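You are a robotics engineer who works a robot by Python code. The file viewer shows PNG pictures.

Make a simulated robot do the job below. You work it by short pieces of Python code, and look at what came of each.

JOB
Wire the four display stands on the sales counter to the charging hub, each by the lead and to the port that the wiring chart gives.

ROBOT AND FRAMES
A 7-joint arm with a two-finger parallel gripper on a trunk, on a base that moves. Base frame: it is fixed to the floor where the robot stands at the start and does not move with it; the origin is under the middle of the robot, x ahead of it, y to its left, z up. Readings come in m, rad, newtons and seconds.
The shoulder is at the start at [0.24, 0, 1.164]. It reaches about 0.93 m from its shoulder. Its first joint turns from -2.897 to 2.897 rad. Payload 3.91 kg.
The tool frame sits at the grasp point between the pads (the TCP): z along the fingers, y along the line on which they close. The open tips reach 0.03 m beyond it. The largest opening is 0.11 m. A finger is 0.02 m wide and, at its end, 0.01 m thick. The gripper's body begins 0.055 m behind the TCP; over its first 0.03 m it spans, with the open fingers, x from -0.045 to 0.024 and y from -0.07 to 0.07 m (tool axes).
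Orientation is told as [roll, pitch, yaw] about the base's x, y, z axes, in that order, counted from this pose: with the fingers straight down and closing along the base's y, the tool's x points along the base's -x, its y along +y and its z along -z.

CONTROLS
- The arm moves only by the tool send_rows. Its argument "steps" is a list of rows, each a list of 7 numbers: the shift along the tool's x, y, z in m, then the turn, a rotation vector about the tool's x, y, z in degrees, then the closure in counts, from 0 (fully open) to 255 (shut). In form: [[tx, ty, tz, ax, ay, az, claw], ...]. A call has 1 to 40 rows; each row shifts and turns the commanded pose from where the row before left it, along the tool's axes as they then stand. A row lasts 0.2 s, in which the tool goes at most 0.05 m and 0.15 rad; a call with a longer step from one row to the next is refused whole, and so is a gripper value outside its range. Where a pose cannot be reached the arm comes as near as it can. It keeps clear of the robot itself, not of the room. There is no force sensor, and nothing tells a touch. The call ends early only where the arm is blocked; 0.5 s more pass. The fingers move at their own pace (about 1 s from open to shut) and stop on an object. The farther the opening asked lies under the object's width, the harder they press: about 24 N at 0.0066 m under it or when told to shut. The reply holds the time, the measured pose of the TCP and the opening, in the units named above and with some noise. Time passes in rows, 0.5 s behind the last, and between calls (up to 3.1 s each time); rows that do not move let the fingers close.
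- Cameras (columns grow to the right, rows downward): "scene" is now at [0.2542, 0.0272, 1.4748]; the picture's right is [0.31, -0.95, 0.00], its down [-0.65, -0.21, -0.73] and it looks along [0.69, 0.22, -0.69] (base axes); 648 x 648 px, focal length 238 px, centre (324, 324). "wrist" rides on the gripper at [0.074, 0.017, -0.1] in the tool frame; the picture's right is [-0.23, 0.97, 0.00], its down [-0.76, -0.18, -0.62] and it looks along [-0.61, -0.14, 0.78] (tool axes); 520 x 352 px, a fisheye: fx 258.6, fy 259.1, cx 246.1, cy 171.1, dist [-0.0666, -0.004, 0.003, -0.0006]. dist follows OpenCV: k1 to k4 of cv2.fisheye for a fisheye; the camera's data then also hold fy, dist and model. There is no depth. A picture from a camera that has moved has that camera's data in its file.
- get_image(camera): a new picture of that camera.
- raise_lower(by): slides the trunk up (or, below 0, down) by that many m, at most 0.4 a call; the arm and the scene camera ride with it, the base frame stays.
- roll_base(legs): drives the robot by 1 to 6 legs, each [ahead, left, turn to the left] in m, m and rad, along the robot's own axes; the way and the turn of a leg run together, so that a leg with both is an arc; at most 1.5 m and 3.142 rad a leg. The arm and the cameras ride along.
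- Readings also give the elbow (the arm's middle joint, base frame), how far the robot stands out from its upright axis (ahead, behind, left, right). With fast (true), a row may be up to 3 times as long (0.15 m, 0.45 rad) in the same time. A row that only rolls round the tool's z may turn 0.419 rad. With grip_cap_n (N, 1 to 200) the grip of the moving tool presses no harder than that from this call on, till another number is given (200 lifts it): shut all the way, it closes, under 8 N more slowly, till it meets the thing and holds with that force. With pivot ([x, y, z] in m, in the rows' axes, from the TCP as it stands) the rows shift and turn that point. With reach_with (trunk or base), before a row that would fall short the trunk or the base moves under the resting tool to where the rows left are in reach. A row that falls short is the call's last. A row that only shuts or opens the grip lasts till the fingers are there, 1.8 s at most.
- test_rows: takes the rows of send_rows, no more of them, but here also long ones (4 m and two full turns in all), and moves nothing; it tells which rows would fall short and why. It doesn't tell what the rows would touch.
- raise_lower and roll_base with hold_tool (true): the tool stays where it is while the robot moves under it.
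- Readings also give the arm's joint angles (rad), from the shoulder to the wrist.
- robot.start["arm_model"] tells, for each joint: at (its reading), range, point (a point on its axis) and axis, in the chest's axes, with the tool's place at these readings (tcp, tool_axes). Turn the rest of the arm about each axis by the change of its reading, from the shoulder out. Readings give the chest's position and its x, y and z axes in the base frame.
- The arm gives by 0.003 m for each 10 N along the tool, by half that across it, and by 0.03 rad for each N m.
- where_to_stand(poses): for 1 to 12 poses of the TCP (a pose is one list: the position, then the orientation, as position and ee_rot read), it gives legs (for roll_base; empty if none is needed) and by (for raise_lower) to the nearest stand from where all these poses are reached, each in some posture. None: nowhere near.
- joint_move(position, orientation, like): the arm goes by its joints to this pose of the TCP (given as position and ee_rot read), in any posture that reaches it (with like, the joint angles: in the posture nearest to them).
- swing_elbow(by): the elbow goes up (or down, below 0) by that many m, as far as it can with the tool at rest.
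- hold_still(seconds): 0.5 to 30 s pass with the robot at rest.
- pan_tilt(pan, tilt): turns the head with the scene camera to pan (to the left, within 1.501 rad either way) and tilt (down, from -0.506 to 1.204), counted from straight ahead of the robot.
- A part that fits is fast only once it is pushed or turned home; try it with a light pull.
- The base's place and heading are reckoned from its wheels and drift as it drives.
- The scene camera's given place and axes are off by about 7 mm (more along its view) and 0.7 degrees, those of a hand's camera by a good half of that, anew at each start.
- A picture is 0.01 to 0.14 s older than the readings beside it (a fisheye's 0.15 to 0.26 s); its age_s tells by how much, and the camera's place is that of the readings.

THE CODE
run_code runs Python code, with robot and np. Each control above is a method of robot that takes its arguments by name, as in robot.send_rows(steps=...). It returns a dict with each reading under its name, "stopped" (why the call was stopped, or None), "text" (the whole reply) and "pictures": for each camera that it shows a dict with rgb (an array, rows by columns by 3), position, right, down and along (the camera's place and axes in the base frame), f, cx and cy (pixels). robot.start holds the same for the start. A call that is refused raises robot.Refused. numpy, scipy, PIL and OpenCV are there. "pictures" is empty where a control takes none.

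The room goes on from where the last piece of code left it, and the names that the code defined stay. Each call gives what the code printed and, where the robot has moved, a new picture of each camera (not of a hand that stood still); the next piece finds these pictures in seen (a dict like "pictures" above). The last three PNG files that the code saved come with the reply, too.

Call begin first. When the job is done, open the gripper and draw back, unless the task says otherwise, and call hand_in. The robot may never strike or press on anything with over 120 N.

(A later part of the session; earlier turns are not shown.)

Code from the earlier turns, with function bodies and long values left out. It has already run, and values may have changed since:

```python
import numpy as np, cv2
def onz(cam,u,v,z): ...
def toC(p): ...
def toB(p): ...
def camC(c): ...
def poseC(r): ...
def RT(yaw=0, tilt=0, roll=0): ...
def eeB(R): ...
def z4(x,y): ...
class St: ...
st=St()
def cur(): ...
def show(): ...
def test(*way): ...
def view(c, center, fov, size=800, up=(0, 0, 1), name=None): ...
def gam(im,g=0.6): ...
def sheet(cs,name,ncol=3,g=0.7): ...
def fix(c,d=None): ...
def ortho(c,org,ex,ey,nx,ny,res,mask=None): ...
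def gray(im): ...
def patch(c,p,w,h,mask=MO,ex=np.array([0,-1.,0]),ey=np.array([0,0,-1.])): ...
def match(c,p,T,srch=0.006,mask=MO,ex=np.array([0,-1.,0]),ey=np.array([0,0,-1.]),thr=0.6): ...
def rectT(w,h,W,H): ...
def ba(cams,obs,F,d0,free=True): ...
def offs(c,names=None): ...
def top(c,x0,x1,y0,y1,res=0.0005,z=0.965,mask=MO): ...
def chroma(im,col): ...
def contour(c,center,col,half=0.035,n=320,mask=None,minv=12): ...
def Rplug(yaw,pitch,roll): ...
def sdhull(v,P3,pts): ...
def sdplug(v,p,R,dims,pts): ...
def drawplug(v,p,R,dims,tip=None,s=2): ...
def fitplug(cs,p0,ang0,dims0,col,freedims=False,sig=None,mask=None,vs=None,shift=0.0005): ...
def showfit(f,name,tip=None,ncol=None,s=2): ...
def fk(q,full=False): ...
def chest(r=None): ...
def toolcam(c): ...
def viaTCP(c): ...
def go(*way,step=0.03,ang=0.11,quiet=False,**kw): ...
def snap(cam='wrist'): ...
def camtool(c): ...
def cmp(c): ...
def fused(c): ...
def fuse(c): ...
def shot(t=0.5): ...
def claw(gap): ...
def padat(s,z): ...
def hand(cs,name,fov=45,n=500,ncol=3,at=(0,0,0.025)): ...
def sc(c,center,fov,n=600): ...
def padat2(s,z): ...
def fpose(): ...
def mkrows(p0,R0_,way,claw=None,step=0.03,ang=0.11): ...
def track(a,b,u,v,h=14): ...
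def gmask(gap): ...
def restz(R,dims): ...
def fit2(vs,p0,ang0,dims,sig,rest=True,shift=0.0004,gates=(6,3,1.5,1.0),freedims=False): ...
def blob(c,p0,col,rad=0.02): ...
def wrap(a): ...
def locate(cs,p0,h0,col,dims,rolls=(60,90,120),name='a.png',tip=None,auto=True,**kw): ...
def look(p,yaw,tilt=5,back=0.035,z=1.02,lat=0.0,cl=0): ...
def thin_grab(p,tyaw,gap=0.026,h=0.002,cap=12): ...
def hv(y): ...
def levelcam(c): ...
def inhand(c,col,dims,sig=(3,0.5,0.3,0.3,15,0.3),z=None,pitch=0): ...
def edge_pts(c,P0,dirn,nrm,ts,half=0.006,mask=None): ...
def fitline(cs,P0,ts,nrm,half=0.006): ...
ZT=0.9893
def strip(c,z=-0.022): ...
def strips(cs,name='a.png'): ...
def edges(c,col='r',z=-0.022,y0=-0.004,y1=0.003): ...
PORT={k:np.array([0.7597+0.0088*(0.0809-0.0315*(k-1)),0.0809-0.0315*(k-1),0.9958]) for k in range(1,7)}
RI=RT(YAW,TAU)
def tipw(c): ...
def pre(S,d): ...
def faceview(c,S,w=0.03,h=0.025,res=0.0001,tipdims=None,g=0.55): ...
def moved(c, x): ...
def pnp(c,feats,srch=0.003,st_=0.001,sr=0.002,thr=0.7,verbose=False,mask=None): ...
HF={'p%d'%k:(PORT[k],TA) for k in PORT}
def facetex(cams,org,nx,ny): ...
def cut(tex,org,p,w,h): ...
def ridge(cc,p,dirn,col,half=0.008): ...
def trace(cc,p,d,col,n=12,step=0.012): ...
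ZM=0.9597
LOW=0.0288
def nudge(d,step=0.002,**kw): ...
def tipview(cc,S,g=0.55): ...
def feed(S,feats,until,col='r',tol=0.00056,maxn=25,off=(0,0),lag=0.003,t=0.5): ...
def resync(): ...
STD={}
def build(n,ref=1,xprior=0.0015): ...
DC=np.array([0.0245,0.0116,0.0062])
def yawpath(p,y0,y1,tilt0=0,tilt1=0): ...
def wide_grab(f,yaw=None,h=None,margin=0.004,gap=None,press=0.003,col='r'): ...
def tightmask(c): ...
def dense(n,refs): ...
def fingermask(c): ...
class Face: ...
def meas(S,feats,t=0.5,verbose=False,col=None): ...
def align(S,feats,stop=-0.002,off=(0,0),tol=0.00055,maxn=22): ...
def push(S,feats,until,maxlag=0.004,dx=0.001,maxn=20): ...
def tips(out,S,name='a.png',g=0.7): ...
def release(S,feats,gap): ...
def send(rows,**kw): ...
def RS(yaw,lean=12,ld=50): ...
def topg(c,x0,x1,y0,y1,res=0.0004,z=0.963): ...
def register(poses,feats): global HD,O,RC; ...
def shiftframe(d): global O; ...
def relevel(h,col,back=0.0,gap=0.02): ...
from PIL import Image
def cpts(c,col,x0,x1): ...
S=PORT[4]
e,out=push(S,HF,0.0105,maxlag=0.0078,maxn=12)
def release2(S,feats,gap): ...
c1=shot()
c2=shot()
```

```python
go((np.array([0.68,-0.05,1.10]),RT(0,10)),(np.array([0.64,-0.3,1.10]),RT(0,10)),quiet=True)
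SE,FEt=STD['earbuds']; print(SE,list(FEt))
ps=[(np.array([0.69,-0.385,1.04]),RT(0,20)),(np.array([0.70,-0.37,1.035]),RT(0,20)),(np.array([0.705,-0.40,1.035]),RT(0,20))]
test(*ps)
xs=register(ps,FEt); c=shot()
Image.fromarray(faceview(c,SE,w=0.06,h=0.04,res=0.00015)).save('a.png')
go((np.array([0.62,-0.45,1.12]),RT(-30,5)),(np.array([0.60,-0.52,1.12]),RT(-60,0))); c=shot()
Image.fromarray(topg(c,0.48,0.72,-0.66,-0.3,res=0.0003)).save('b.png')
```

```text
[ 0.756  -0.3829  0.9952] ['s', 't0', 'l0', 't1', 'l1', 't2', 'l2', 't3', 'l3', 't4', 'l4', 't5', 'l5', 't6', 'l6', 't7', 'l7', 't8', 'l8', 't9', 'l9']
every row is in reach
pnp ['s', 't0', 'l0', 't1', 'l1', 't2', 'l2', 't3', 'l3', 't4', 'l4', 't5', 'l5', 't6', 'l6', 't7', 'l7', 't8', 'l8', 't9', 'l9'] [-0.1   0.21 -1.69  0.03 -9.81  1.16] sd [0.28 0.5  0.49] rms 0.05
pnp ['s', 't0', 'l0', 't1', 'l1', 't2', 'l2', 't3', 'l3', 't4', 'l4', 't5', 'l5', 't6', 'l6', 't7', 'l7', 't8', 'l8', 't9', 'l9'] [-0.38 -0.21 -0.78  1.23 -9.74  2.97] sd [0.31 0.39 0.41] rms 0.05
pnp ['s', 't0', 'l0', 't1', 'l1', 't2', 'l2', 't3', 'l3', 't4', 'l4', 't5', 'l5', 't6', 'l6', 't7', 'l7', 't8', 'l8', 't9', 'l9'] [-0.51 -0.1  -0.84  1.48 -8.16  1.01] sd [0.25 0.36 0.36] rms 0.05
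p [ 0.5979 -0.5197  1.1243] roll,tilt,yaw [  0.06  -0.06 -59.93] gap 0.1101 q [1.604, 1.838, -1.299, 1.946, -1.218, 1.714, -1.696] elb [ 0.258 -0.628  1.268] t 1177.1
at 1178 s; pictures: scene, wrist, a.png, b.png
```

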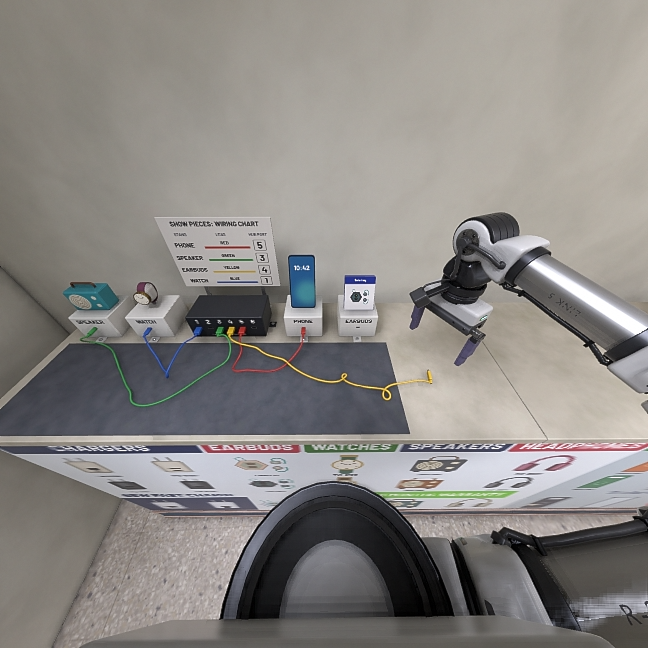

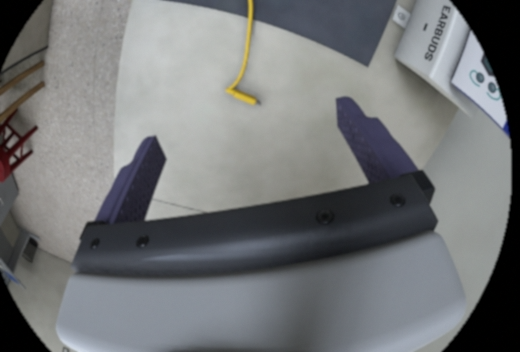

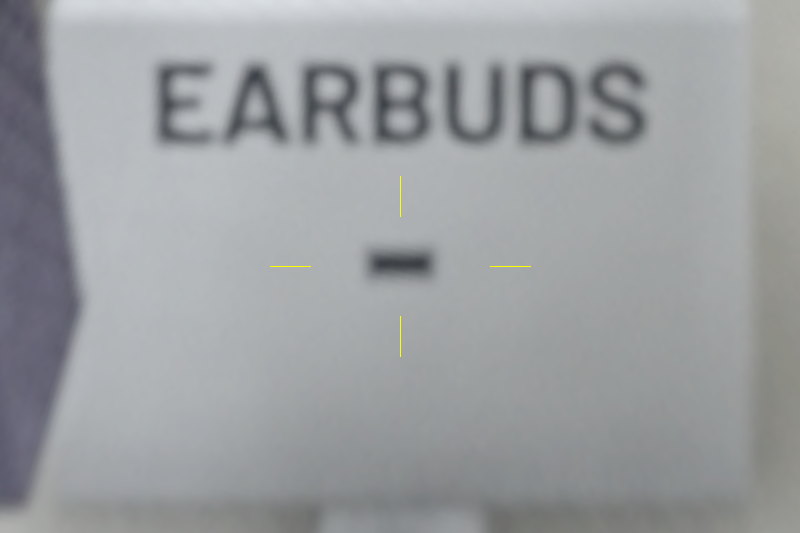

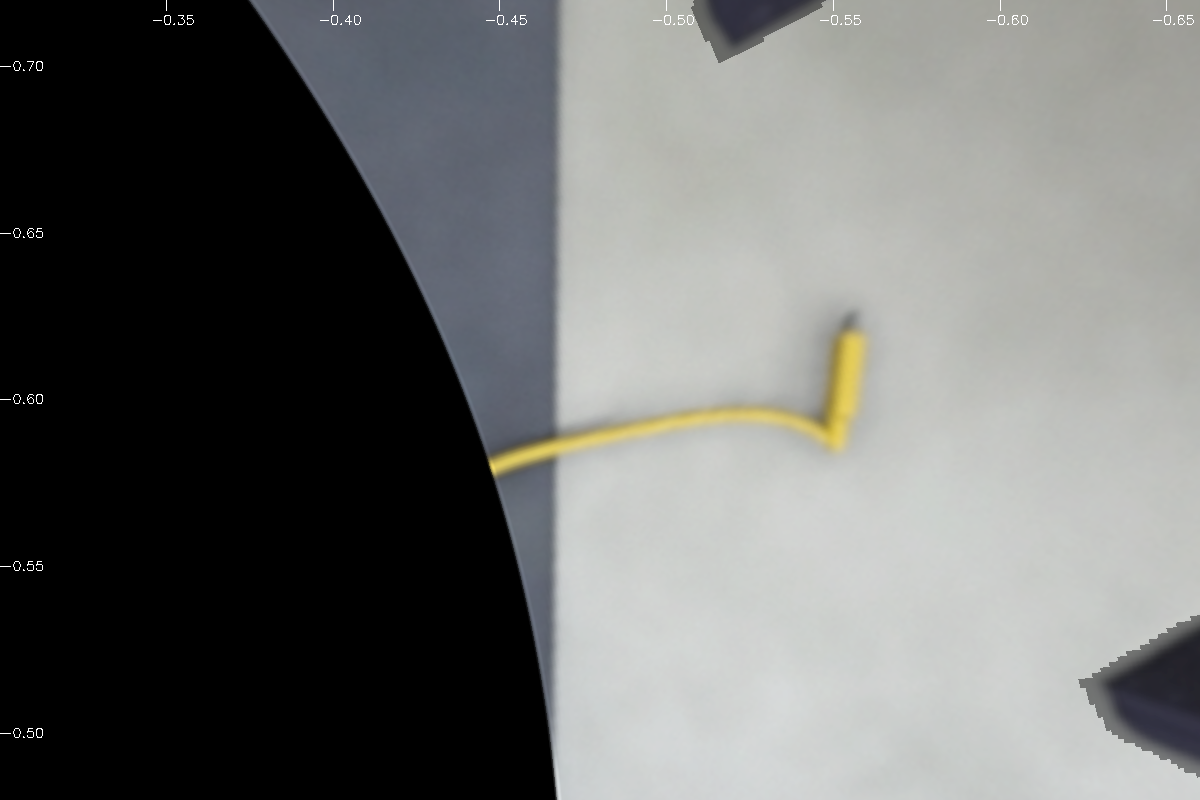

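```python
ims=[]
for (p,yw) in [((0.565,-0.425),-60),((0.60,-0.33),-60)]:
    c=look(np.array(p),yw,z=1.05,lat=0.0); ims.append(topg(c,p[0]-0.06,p[0]+0.06,p[1]-0.07,p[1]+0.07,res=0.0002,z=0.968))
Image.fromarray(np.hstack([i[:590,:690] for i in ims[::-1]])).save('a.png')
```

```text
at 1181 s; pictures: scene, wrist, a.png
```

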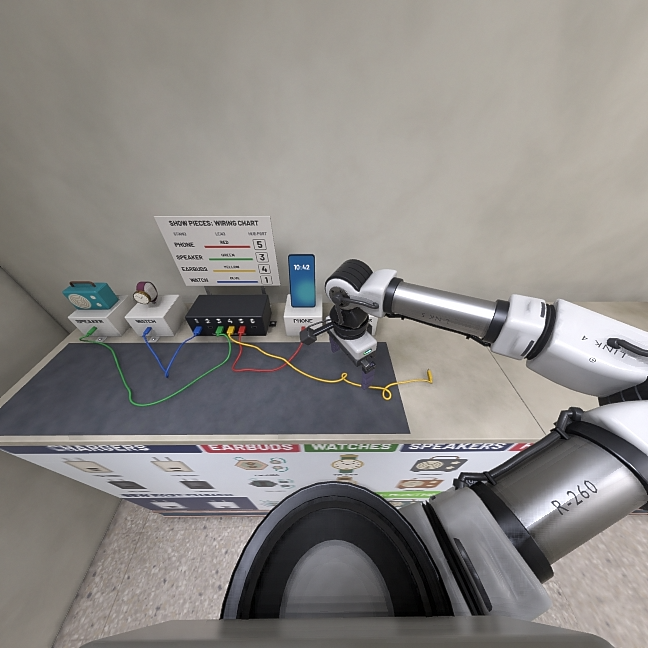

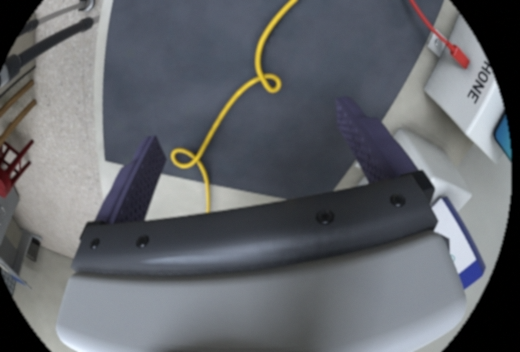

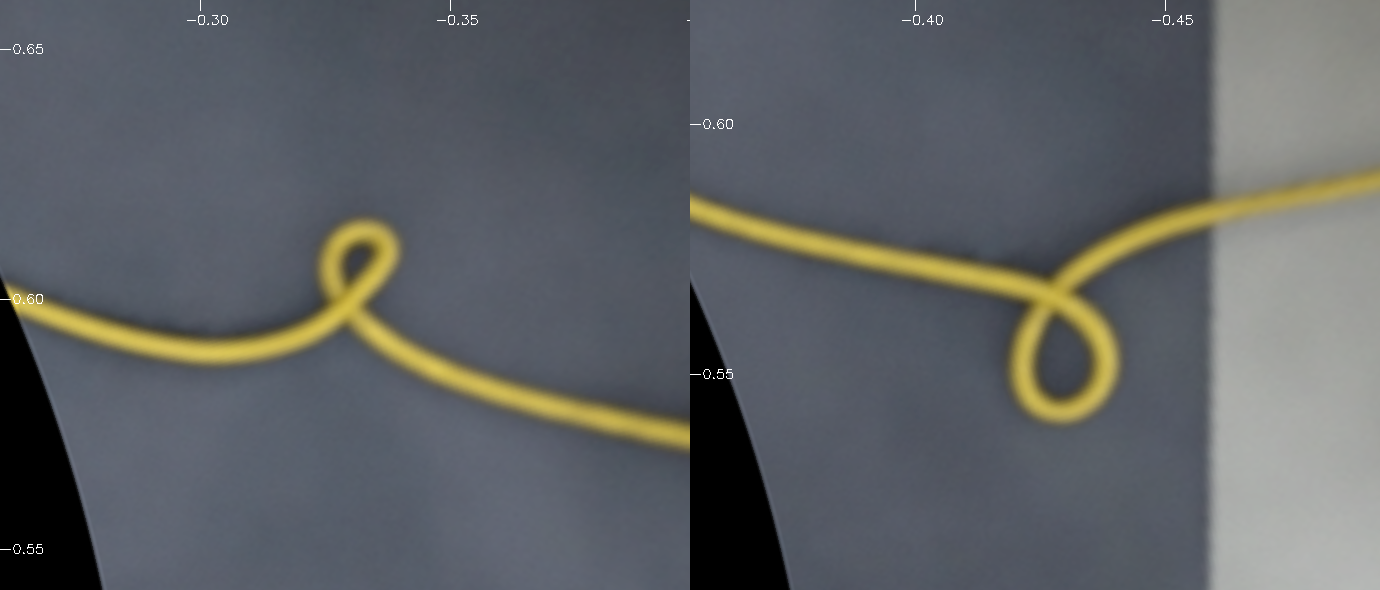

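```python
pc=np.array([0.607,-0.554])
go((np.array([0.6,-0.5,1.07]),RT(-20,5)),quiet=True)
cs=[look(pc,-10,z=1.02),look(pc,-10,z=1.02,lat=0.025),look(pc,-10,z=1.02,lat=-0.025)]
f=locate(cs,pc,-7,'y',DC,rolls=(0,60,90,120),auto=False); show()
RL=RT(-10,0,46)
test((np.array([0.6,-0.55,1.05]),RT(-7,0)),(np.array([0.58,-0.42,1.22]),RT(-10,0,20)),(np.array([0.57,-0.36,1.28]),RL),(np.array([0.55,-0.42,1.03]),RL),(np.array([0.63,-0.42,0.995]),RL))
```

```text
{'p': array([ 0.6055, -0.5528,  0.9651]), 'ang': array([-7.6115, -0.    , 89.5354]), 'dims': array([0.0245, 0.0116, 0.0062]), 'sh': array([ 0.276 ,  0.4956,  0.0527, -0.5188, -0.7208, -0.2552]), 'rms': np.float64(0.16604623377501246), 'n': 505}
[(87, 371), (87, 369), (90, 394), (90, 394)]
p [ 0.5973 -0.5903  1.0265] roll,tilt,yaw [ -0.17   4.98 -10.03] gap 0.1101 q [1.691, 1.641, -1.435, 1.944, -1.496, 1.593, -2.714] elb [ 0.226 -0.643  1.19 ] t 1187.3
every row is in reach
at 1187 s; pictures: scene, wrist, a.png
```

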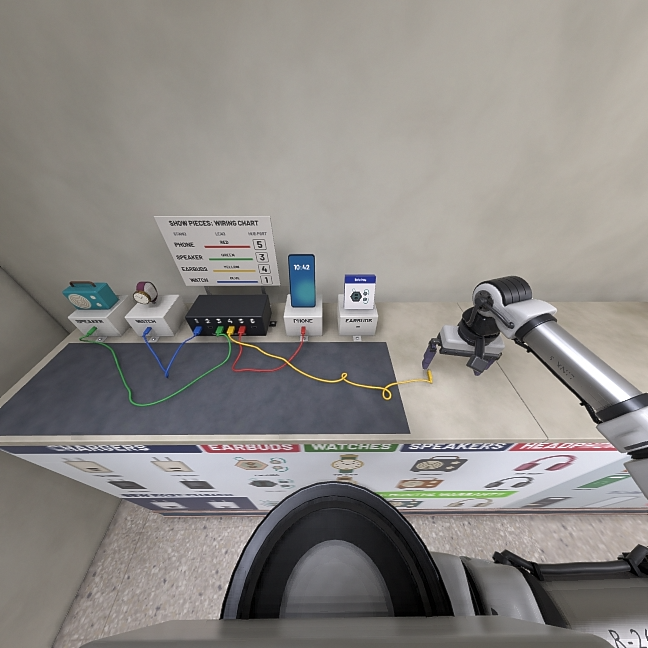

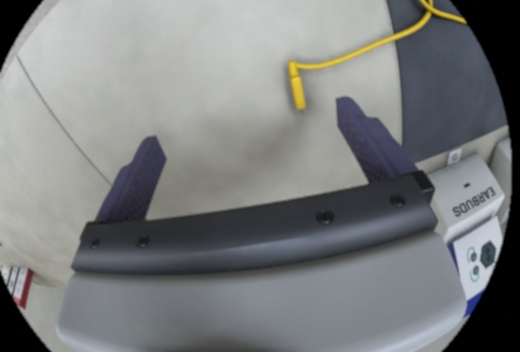

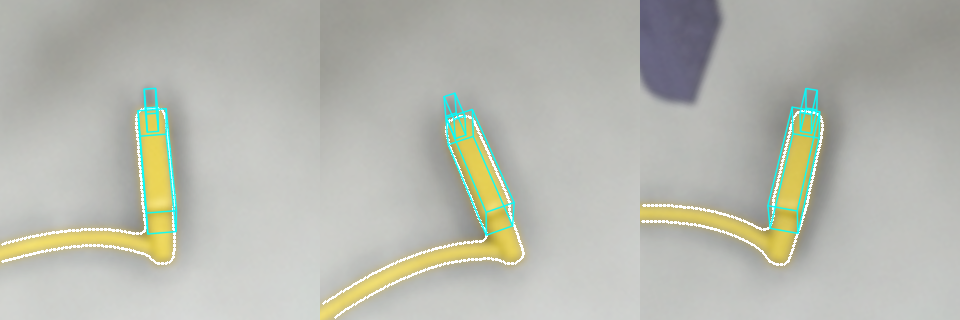

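```python
yaw=f['ang'][0]
cs=thin_grab(f['p']+hv(yaw)*0.003,yaw,gap=0.02,h=-0.0005,cap=12); print([c['fp']-[0,0,ZT] for c in cs])
if 0.005<st.r['finger_gap']<0.0075:
    send([[0,0,0,0,0,0,255]],grip_cap_n=25); shot(0.5)
    go((np.array([0.605,-0.545,1.05]),RT(-7,0)),(np.array([0.58,-0.44,1.22]),RT(-10,0,20)),(np.array([0.57,-0.40,1.30]),RL),step=0.015); c=shot(1)
```

```text
gap 0.0061
[array([ 0.607 , -0.5552,  0.0037]), array([ 0.607 , -0.5551,  0.0037])]
p [ 0.5682 -0.4002  1.3047] roll,tilt,yaw [ 46.07   0.06 -10.2 ] gap 0.0061 q [1.559, 1.709, -0.883, 1.827, -0.571, 1.63, -2.311] elb [ 0.267 -0.636  1.229] t 1198.9
at 1200 s; pictures: scene, wrist
```

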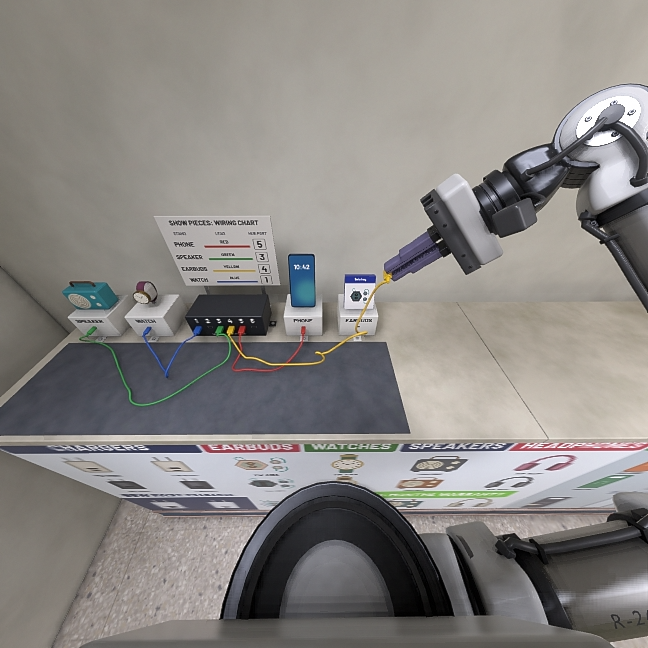

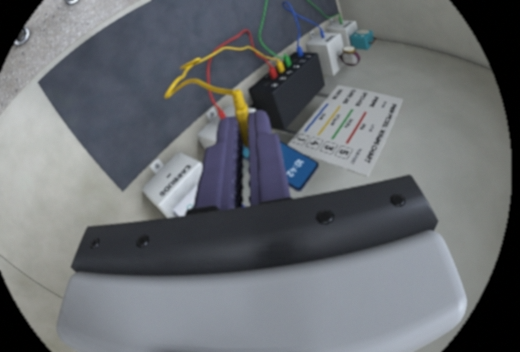

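```python
ims=[]
for y in (-0.45,-0.49):
    go((np.array([0.57,y,1.30]),RL),step=0.012,quiet=True); c=shot(1); s=snap('scene'); ims.append(np.array(Image.fromarray(s['rgb'][250:400,200:480]).resize((1120,600),Image.BICUBIC)))
Image.fromarray(np.vstack(ims)).save('a.png')
```

```text
at 1205 s; pictures: scene, wrist, a.png
```

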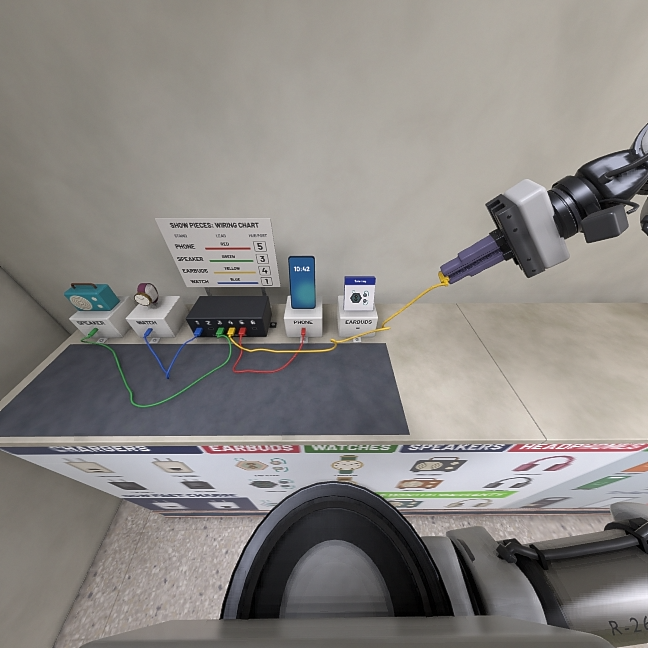

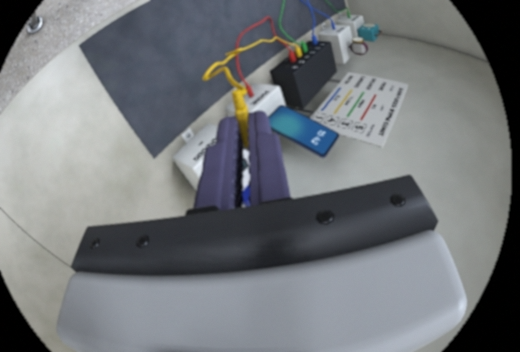

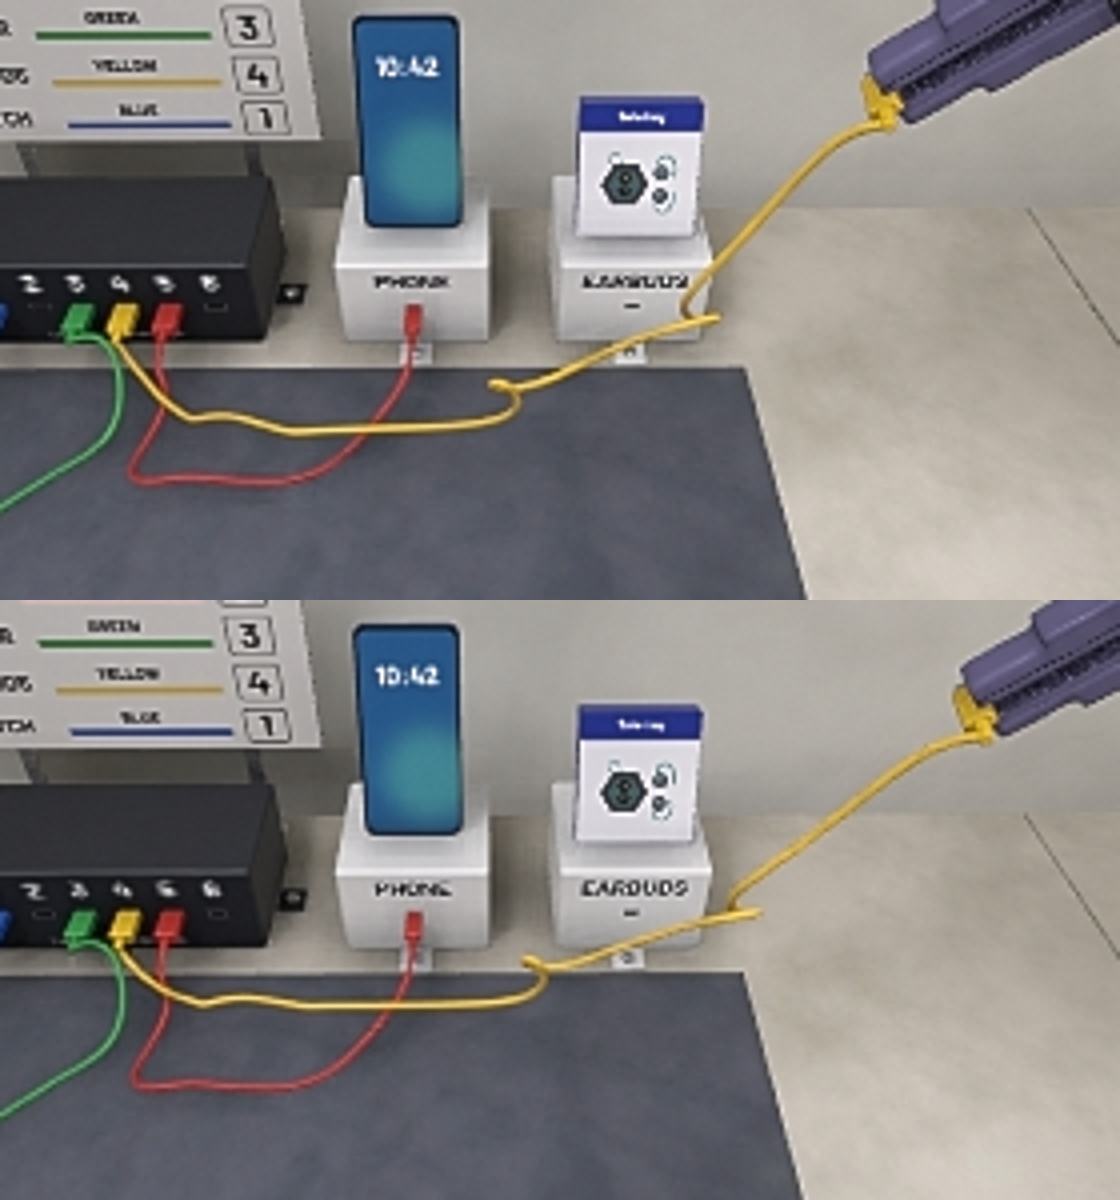

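```python
go((np.array([0.55,-0.44,1.15]),RL),(np.array([0.55,-0.43,1.03]),RL),(np.array([0.62,-0.43,1.01]),RL),step=0.012); c=shot()
```

```text
p [ 0.6168 -0.4306  1.0175] roll,tilt,yaw [ 46.12  -0.11 -10.14] gap 0.0061 q [1.625, 1.223, -1.337, 1.958, -1.101, 1.524, -2.609] elb [ 0.253 -0.627  1.051] t 1211.7
at 1212 s; pictures: scene, wrist
```

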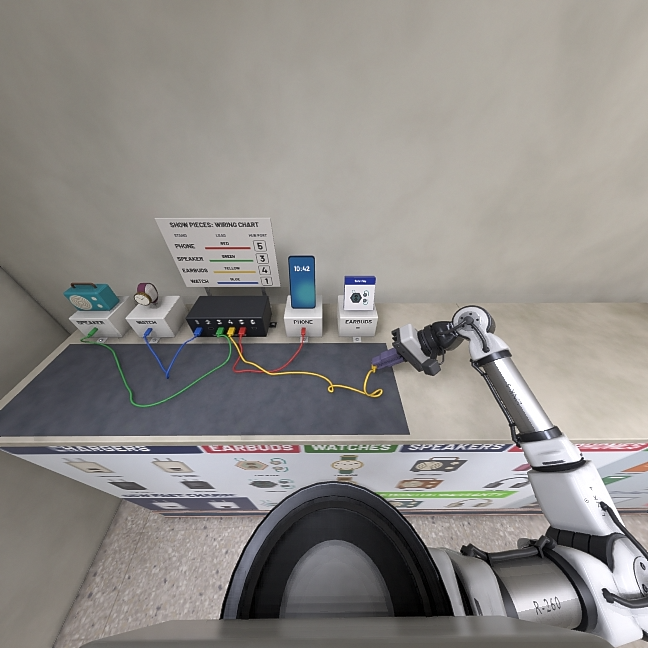

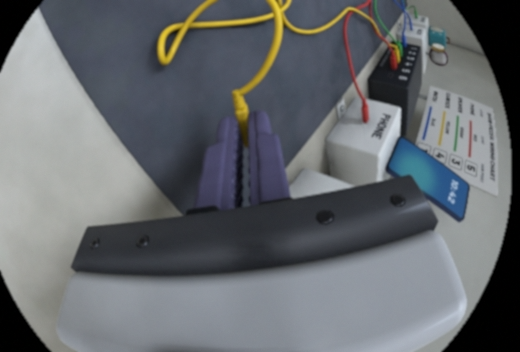

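```python
go((np.array([0.648,-0.432,1.0]),RL),step=0.006); a=shot(); print(a['fp'])
for i in range(4):
    h=a['fp'][2]-0.9945
    if h<0.001: break
    go((st.cp-[0,0,min(h,0.006)],RL),step=0.003,quiet=True); a=shot(); print(a['fp'])
send([[0,0,0,0,0,0,claw(0.013)]],grip_cap_n=200); b=shot(1.0)
go((st.cp-RL[:,2]*0.012,RL),step=0.003); c=shot()
go((st.cp-RL[:,2]*0.02+[0,0,0.01],RL,claw(0.03)),step=0.005); d=shot()
Image.fromarray(np.hstack([gam(x['rgb'],0.8)[10:210,140:360] for x in (a,b,c,d)])).resize((1760,400)).save('a.png')
```

```text
p [ 0.647  -0.4319  1.0066] roll,tilt,yaw [ 46.12  -0.11 -10.14] gap 0.0061 q [1.55, 1.222, -1.342, 1.871, -1.126, 1.51, -2.637] elb [ 0.278 -0.623  1.049] t 1213.6
[ 0.6469 -0.4318  1.0068]
[ 0.6469 -0.4312  0.9983]
[ 0.6468 -0.4315  0.9958]
[ 0.6468 -0.4317  0.9947]
p [ 0.6444 -0.4403  1.0031] roll,tilt,yaw [ 46.12   0.06 -10.26] gap 0.013 q [1.562, 1.216, -1.344, 1.859, -1.127, 1.522, -2.658] elb [ 0.271 -0.621  1.047] t 1220.4
p [ 0.6424 -0.4545  1.0275] roll,tilt,yaw [ 46.12   0.06 -10.26] gap 0.0301 q [1.557, 1.251, -1.297, 1.829, -1.082, 1.562, -2.658] elb [ 0.275 -0.625  1.057] t 1222.9
at 1223 s; pictures: scene, wrist, a.png
```

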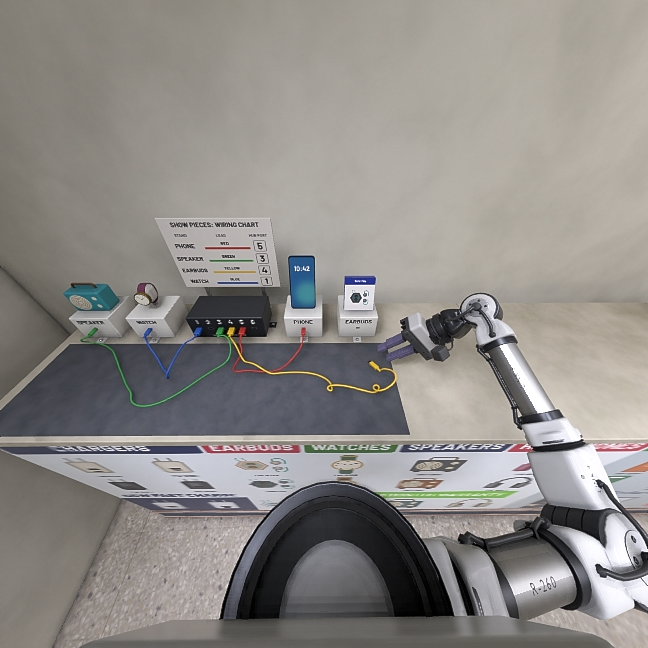

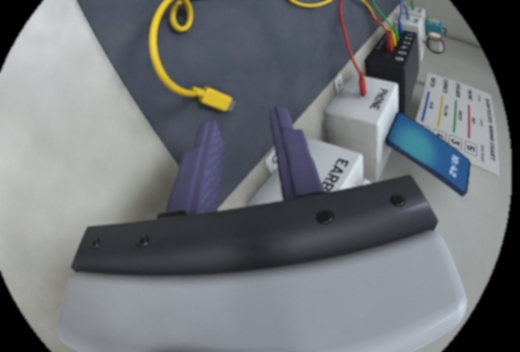

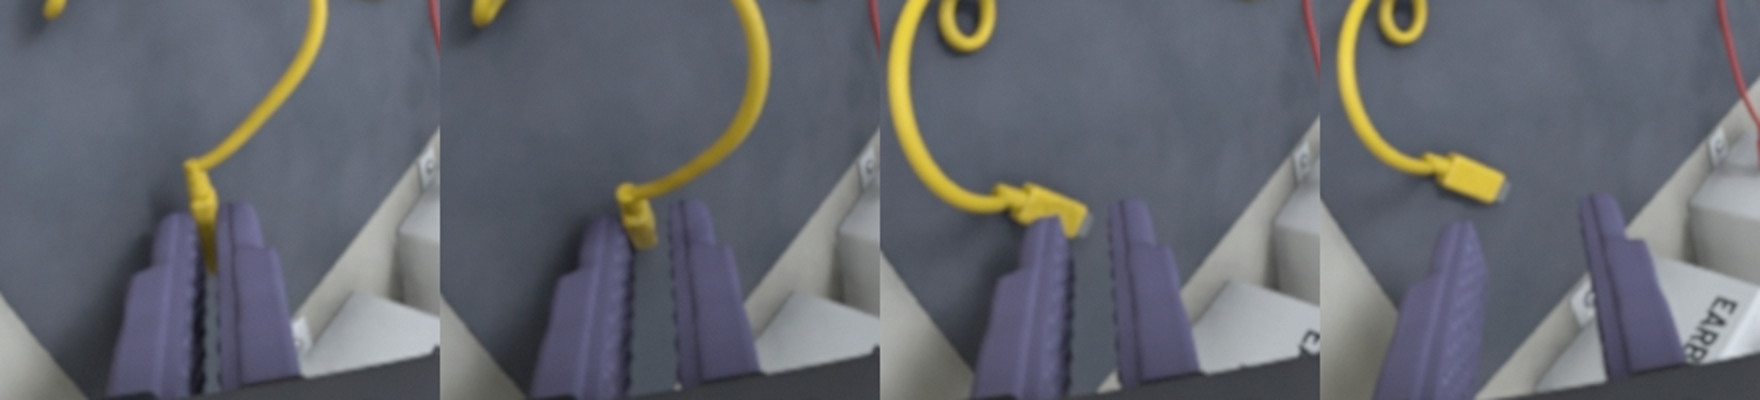

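```python
pc=onz(fix(d),215,100,0.963)[:2]; print(pc)
go((np.array([0.63,-0.44,1.07]),RT(-5,0,25),0),(np.array([pc[0],pc[1],1.05]),RT(10,5)))
cs=[look(pc,15,z=1.02),look(pc,15,z=1.02,lat=0.025),look(pc,15,z=1.02,lat=-0.02)]
f=locate(cs,pc,45,'y',DC,rolls=(0,30,90,150),auto=False); show()
yaw=f['ang'][0]; q=f['p']-hv(yaw)*0.01
test((np.array([q[0],q[1],1.02]),RT(yaw,20)),(np.array([q[0],q[1],0.986]),RT(yaw,20)))
```

```text
[ 0.6452 -0.4181]
p [ 0.6448 -0.4178  1.0557] roll,tilt,yaw [-0.11  4.93  9.8 ] gap 0.1102 q [1.379, 1.649, -1.349, 2.082, -1.438, 1.651, -2.601] elb [ 0.337 -0.629  1.2  ] t 1225.7
{'p': array([ 0.6433, -0.4162,  0.9644]), 'ang': array([36.8115,  2.0534, 12.2546]), 'dims': array([0.0245, 0.0116, 0.0062]), 'sh': array([ 0.1345,  0.2224,  0.2579,  0.0608, -0.6647, -0.5447]), 'rms': np.float64(0.15162342852466237), 'n': 567}
[(12, 487), (12, 487), (155, 379), (155, 379)]
p [ 0.6531 -0.448   1.027 ] roll,tilt,yaw [-0.11  4.81 14.78] gap 0.1102 q [1.41, 1.606, -1.41, 2.032, -1.499, 1.62, -2.78] elb [ 0.327 -0.631  1.182] t 1229.7
would fall short: row 2, 3 (row 2: joint 7 at its end (1 is at the shoulder); short by 0.012 m and 0.175 rad; another posture of the arm reaches the last pose; with reach_with the robot looks for a place from which the rows are in reach)
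at 1230 s; pictures: scene, wrist, a.png
```

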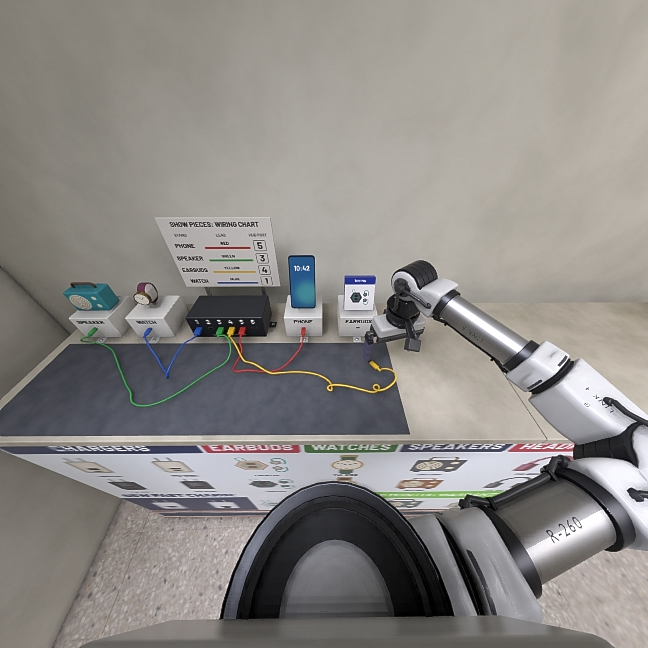

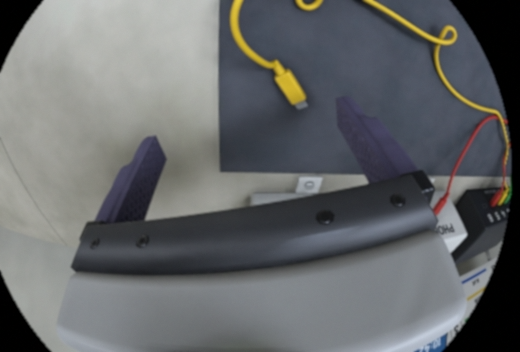

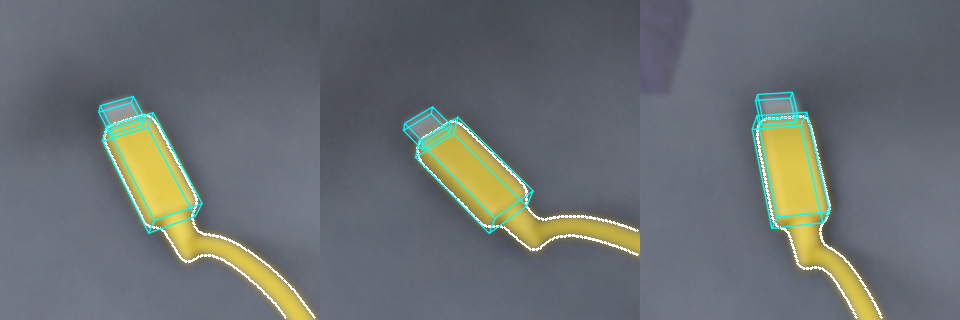

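```python
yaw=21; q=f['p']-hv(yaw)*0.01
test((np.array([q[0],q[1],1.02]),RT(yaw,20)),(np.array([q[0],q[1],0.986]),RT(yaw,20)))
f2=dict(f); f2['p']=f['p']+np.array([np.sin(np.radians(yaw)),-np.cos(np.radians(yaw)),0])*0.001
go((np.array([q[0],q[1],1.03]),RT(15,15)),quiet=True)
cs=wide_grab(f2,yaw=yaw,h=-0.001,gap=0.025,press=0.006,col='y'); strips(cs); show()
```

```text
every row is in reach
height 0.004127206303742574
light 0.0116
pressed 0.0116 0.0033284012069712474 [22.5 18.8 -3.9]
lifted 0.0113 [22.9 18.8 -3.9]
p [ 0.6311 -0.4202  1.0207] roll,tilt,yaw [-0.06 20.11 21.08] gap 0.0113 q [1.567, 1.494, -1.384, 2.265, -1.623, 1.429, -2.822] elb [ 0.273 -0.641  1.144] t 1243.6
at 1244 s; pictures: scene, wrist, a.png
```

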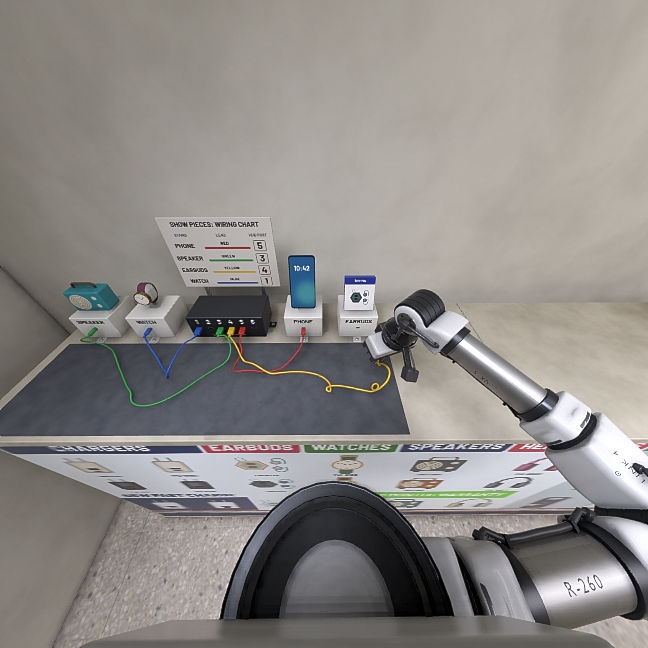

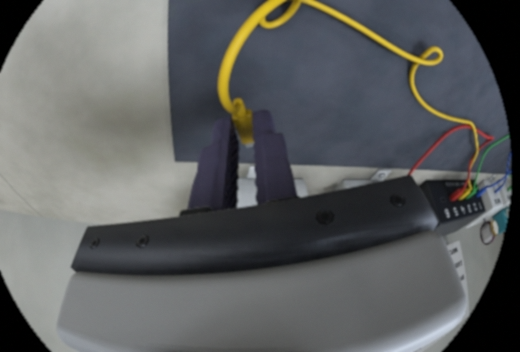

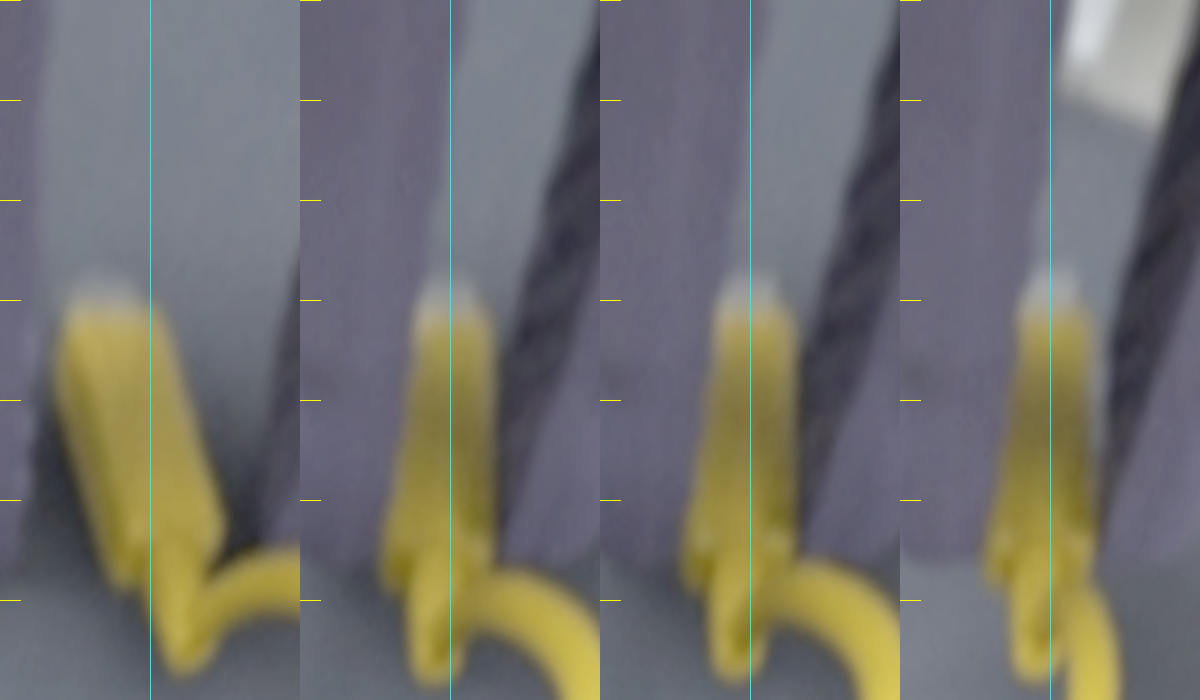

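```python
R=RT(24,20)
way=[(np.array([0.655,-0.39,1.005]),R),(np.array([0.68,-0.355,1.0]),R)]
test(*way); go(*way,step=0.008); c=shot(); strips([c]); print(edges(c,'y'))
```

```text
every row is in reach
p [ 0.6783 -0.3556  1.0046] roll,tilt,yaw [-0.17 20.11 23.89] gap 0.0113 q [1.34, 1.496, -1.433, 2.192, -1.698, 1.41, -2.717] elb [ 0.349 -0.625  1.142] t 1246.1
[29.6 18.6 -4.1]
at 1247 s; pictures: scene, wrist, a.png
```

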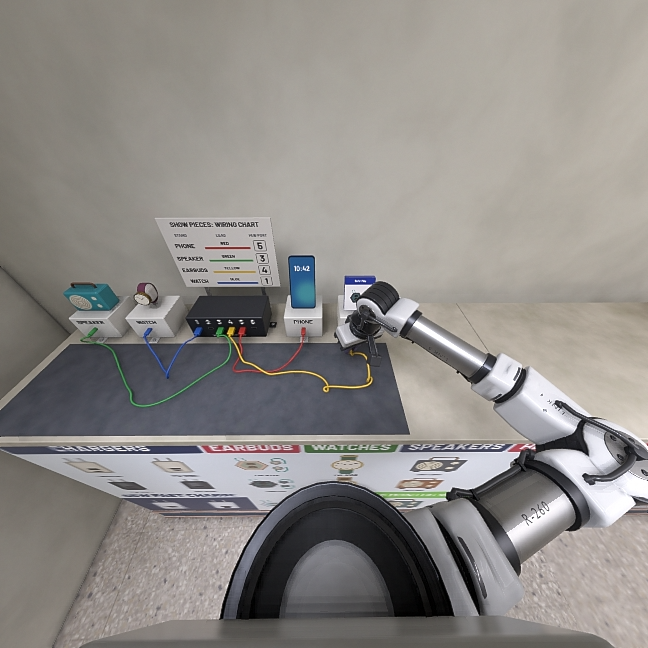

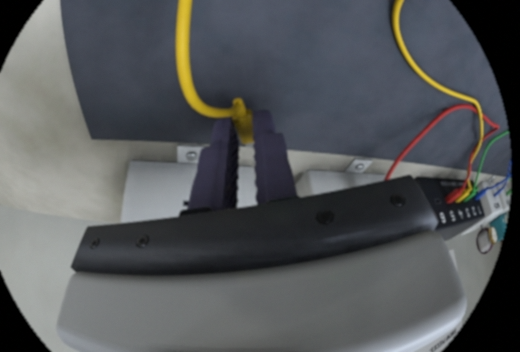

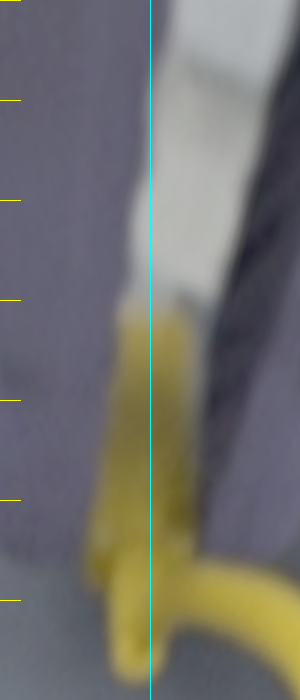

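```python
R=RT(15,20)
go((np.array([0.678,-0.36,ZM+LOW+0.002]),R),step=0.004,quiet=True); c=shot(); cs=[c]; print(c['fp'][2]-ZM-LOW,st.cp[2]-ZM-LOW,edges(c,'y'))
send([[0,0,0,0,0,0,255]],grip_cap_n=2); shot(0.5)
for i in range(8):
    go((st.cp-[0,0,0.0015],R),step=0.0015,quiet=True); c=shot(); cs.append(c); h=c['fp'][2]-ZM-LOW; print(round(h*1000,1),round((st.cp[2]-ZM-LOW)*1000,1),c['gap'],edges(c,'y'))
    if h<0.0003: break
strips(cs[-6:])
```

```text
0.008501094107047184 0.0020000000000001614 [22.7 18.8 -8. ]
6.2 0.5 0.0117 [22.7 18.7 -8.1]
4.1 -1.0 0.0117 [22.5 18.7 -8.2]
3.8 -2.5 0.0117 [22.6 18.7 -7.9]
3.6 -4.0 0.0117 [22.7 18.8 -8.1]
2.8 -5.5 0.0117 [23.4 19.7 -7.2]
0.0 -7.0 0.0117 [26.5 22.7 -4.2]
at 1255 s; pictures: scene, wrist, a.png
```

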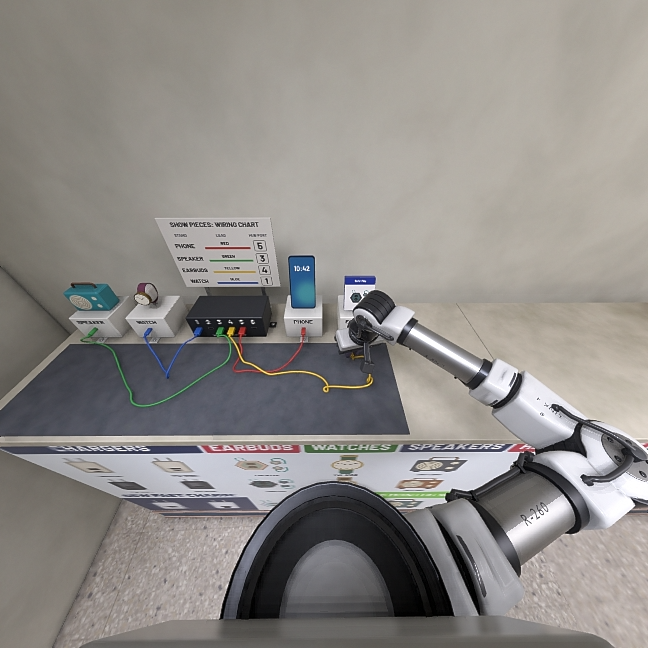

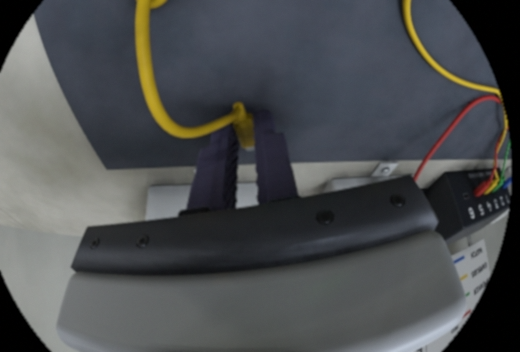

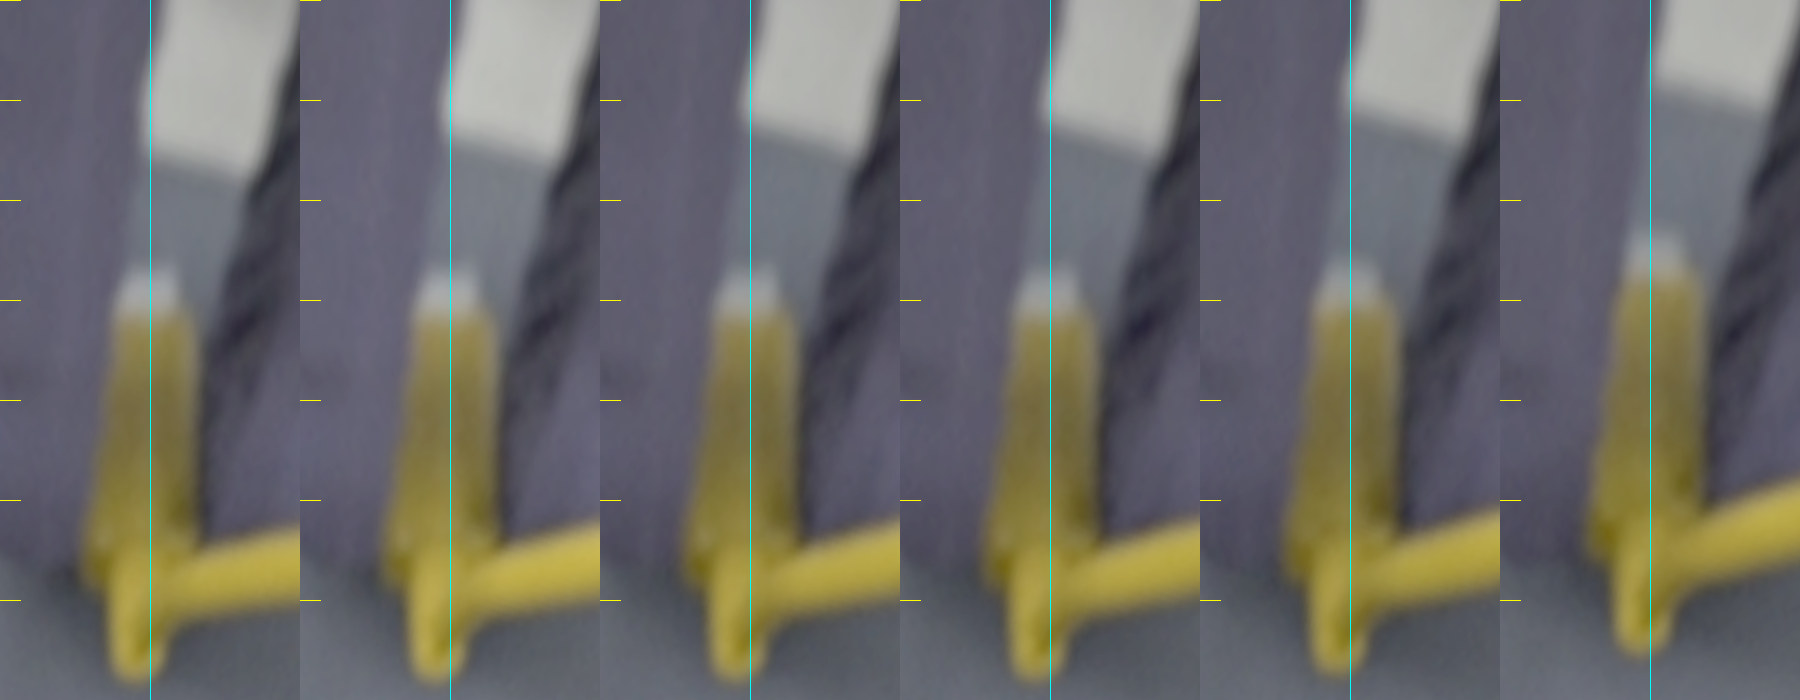

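```python
go((st.cp-[0,0,0.001],R),quiet=True); c0=shot(); print(c0['fp'][2]-ZM-LOW,edges(c0,'y'))
send([[0,0,0,0,0,0,255]],grip_cap_n=200); shot(0.7)
go((st.cp+[0,0,0.035],R),step=0.005,quiet=True); c=shot(); print(c['gap'],edges(c,'y'))
FE=Face('earbuds'); S=FE.S
st.tip=np.array([0.0338,0,-0.0270])
go((pre(S,0.03)+[0,0,-0.004],RI),step=0.006,quiet=True); e=meas(S,FE,verbose=True)
strips([c0,c,st.c],'b.png')
```

```text
-9.40787086717923e-05 [26.4 22.5 -4.4]
0.011 [31.3 22.3 -1.8]
face 638 [ 0.22 -0.15  0.26] ncc 0.986 sd [0.47 0.11 0.24]
tip [-32.15   0.23   1.35] cmd [-30.   0.  -4.] fused [-32.4   0.4   1.1] ang [ 0.  -0.2  0.1] n 0.99 gap 0.011 ed [22.1  0.3]
at 1261 s; pictures: scene, wrist, b.png
```

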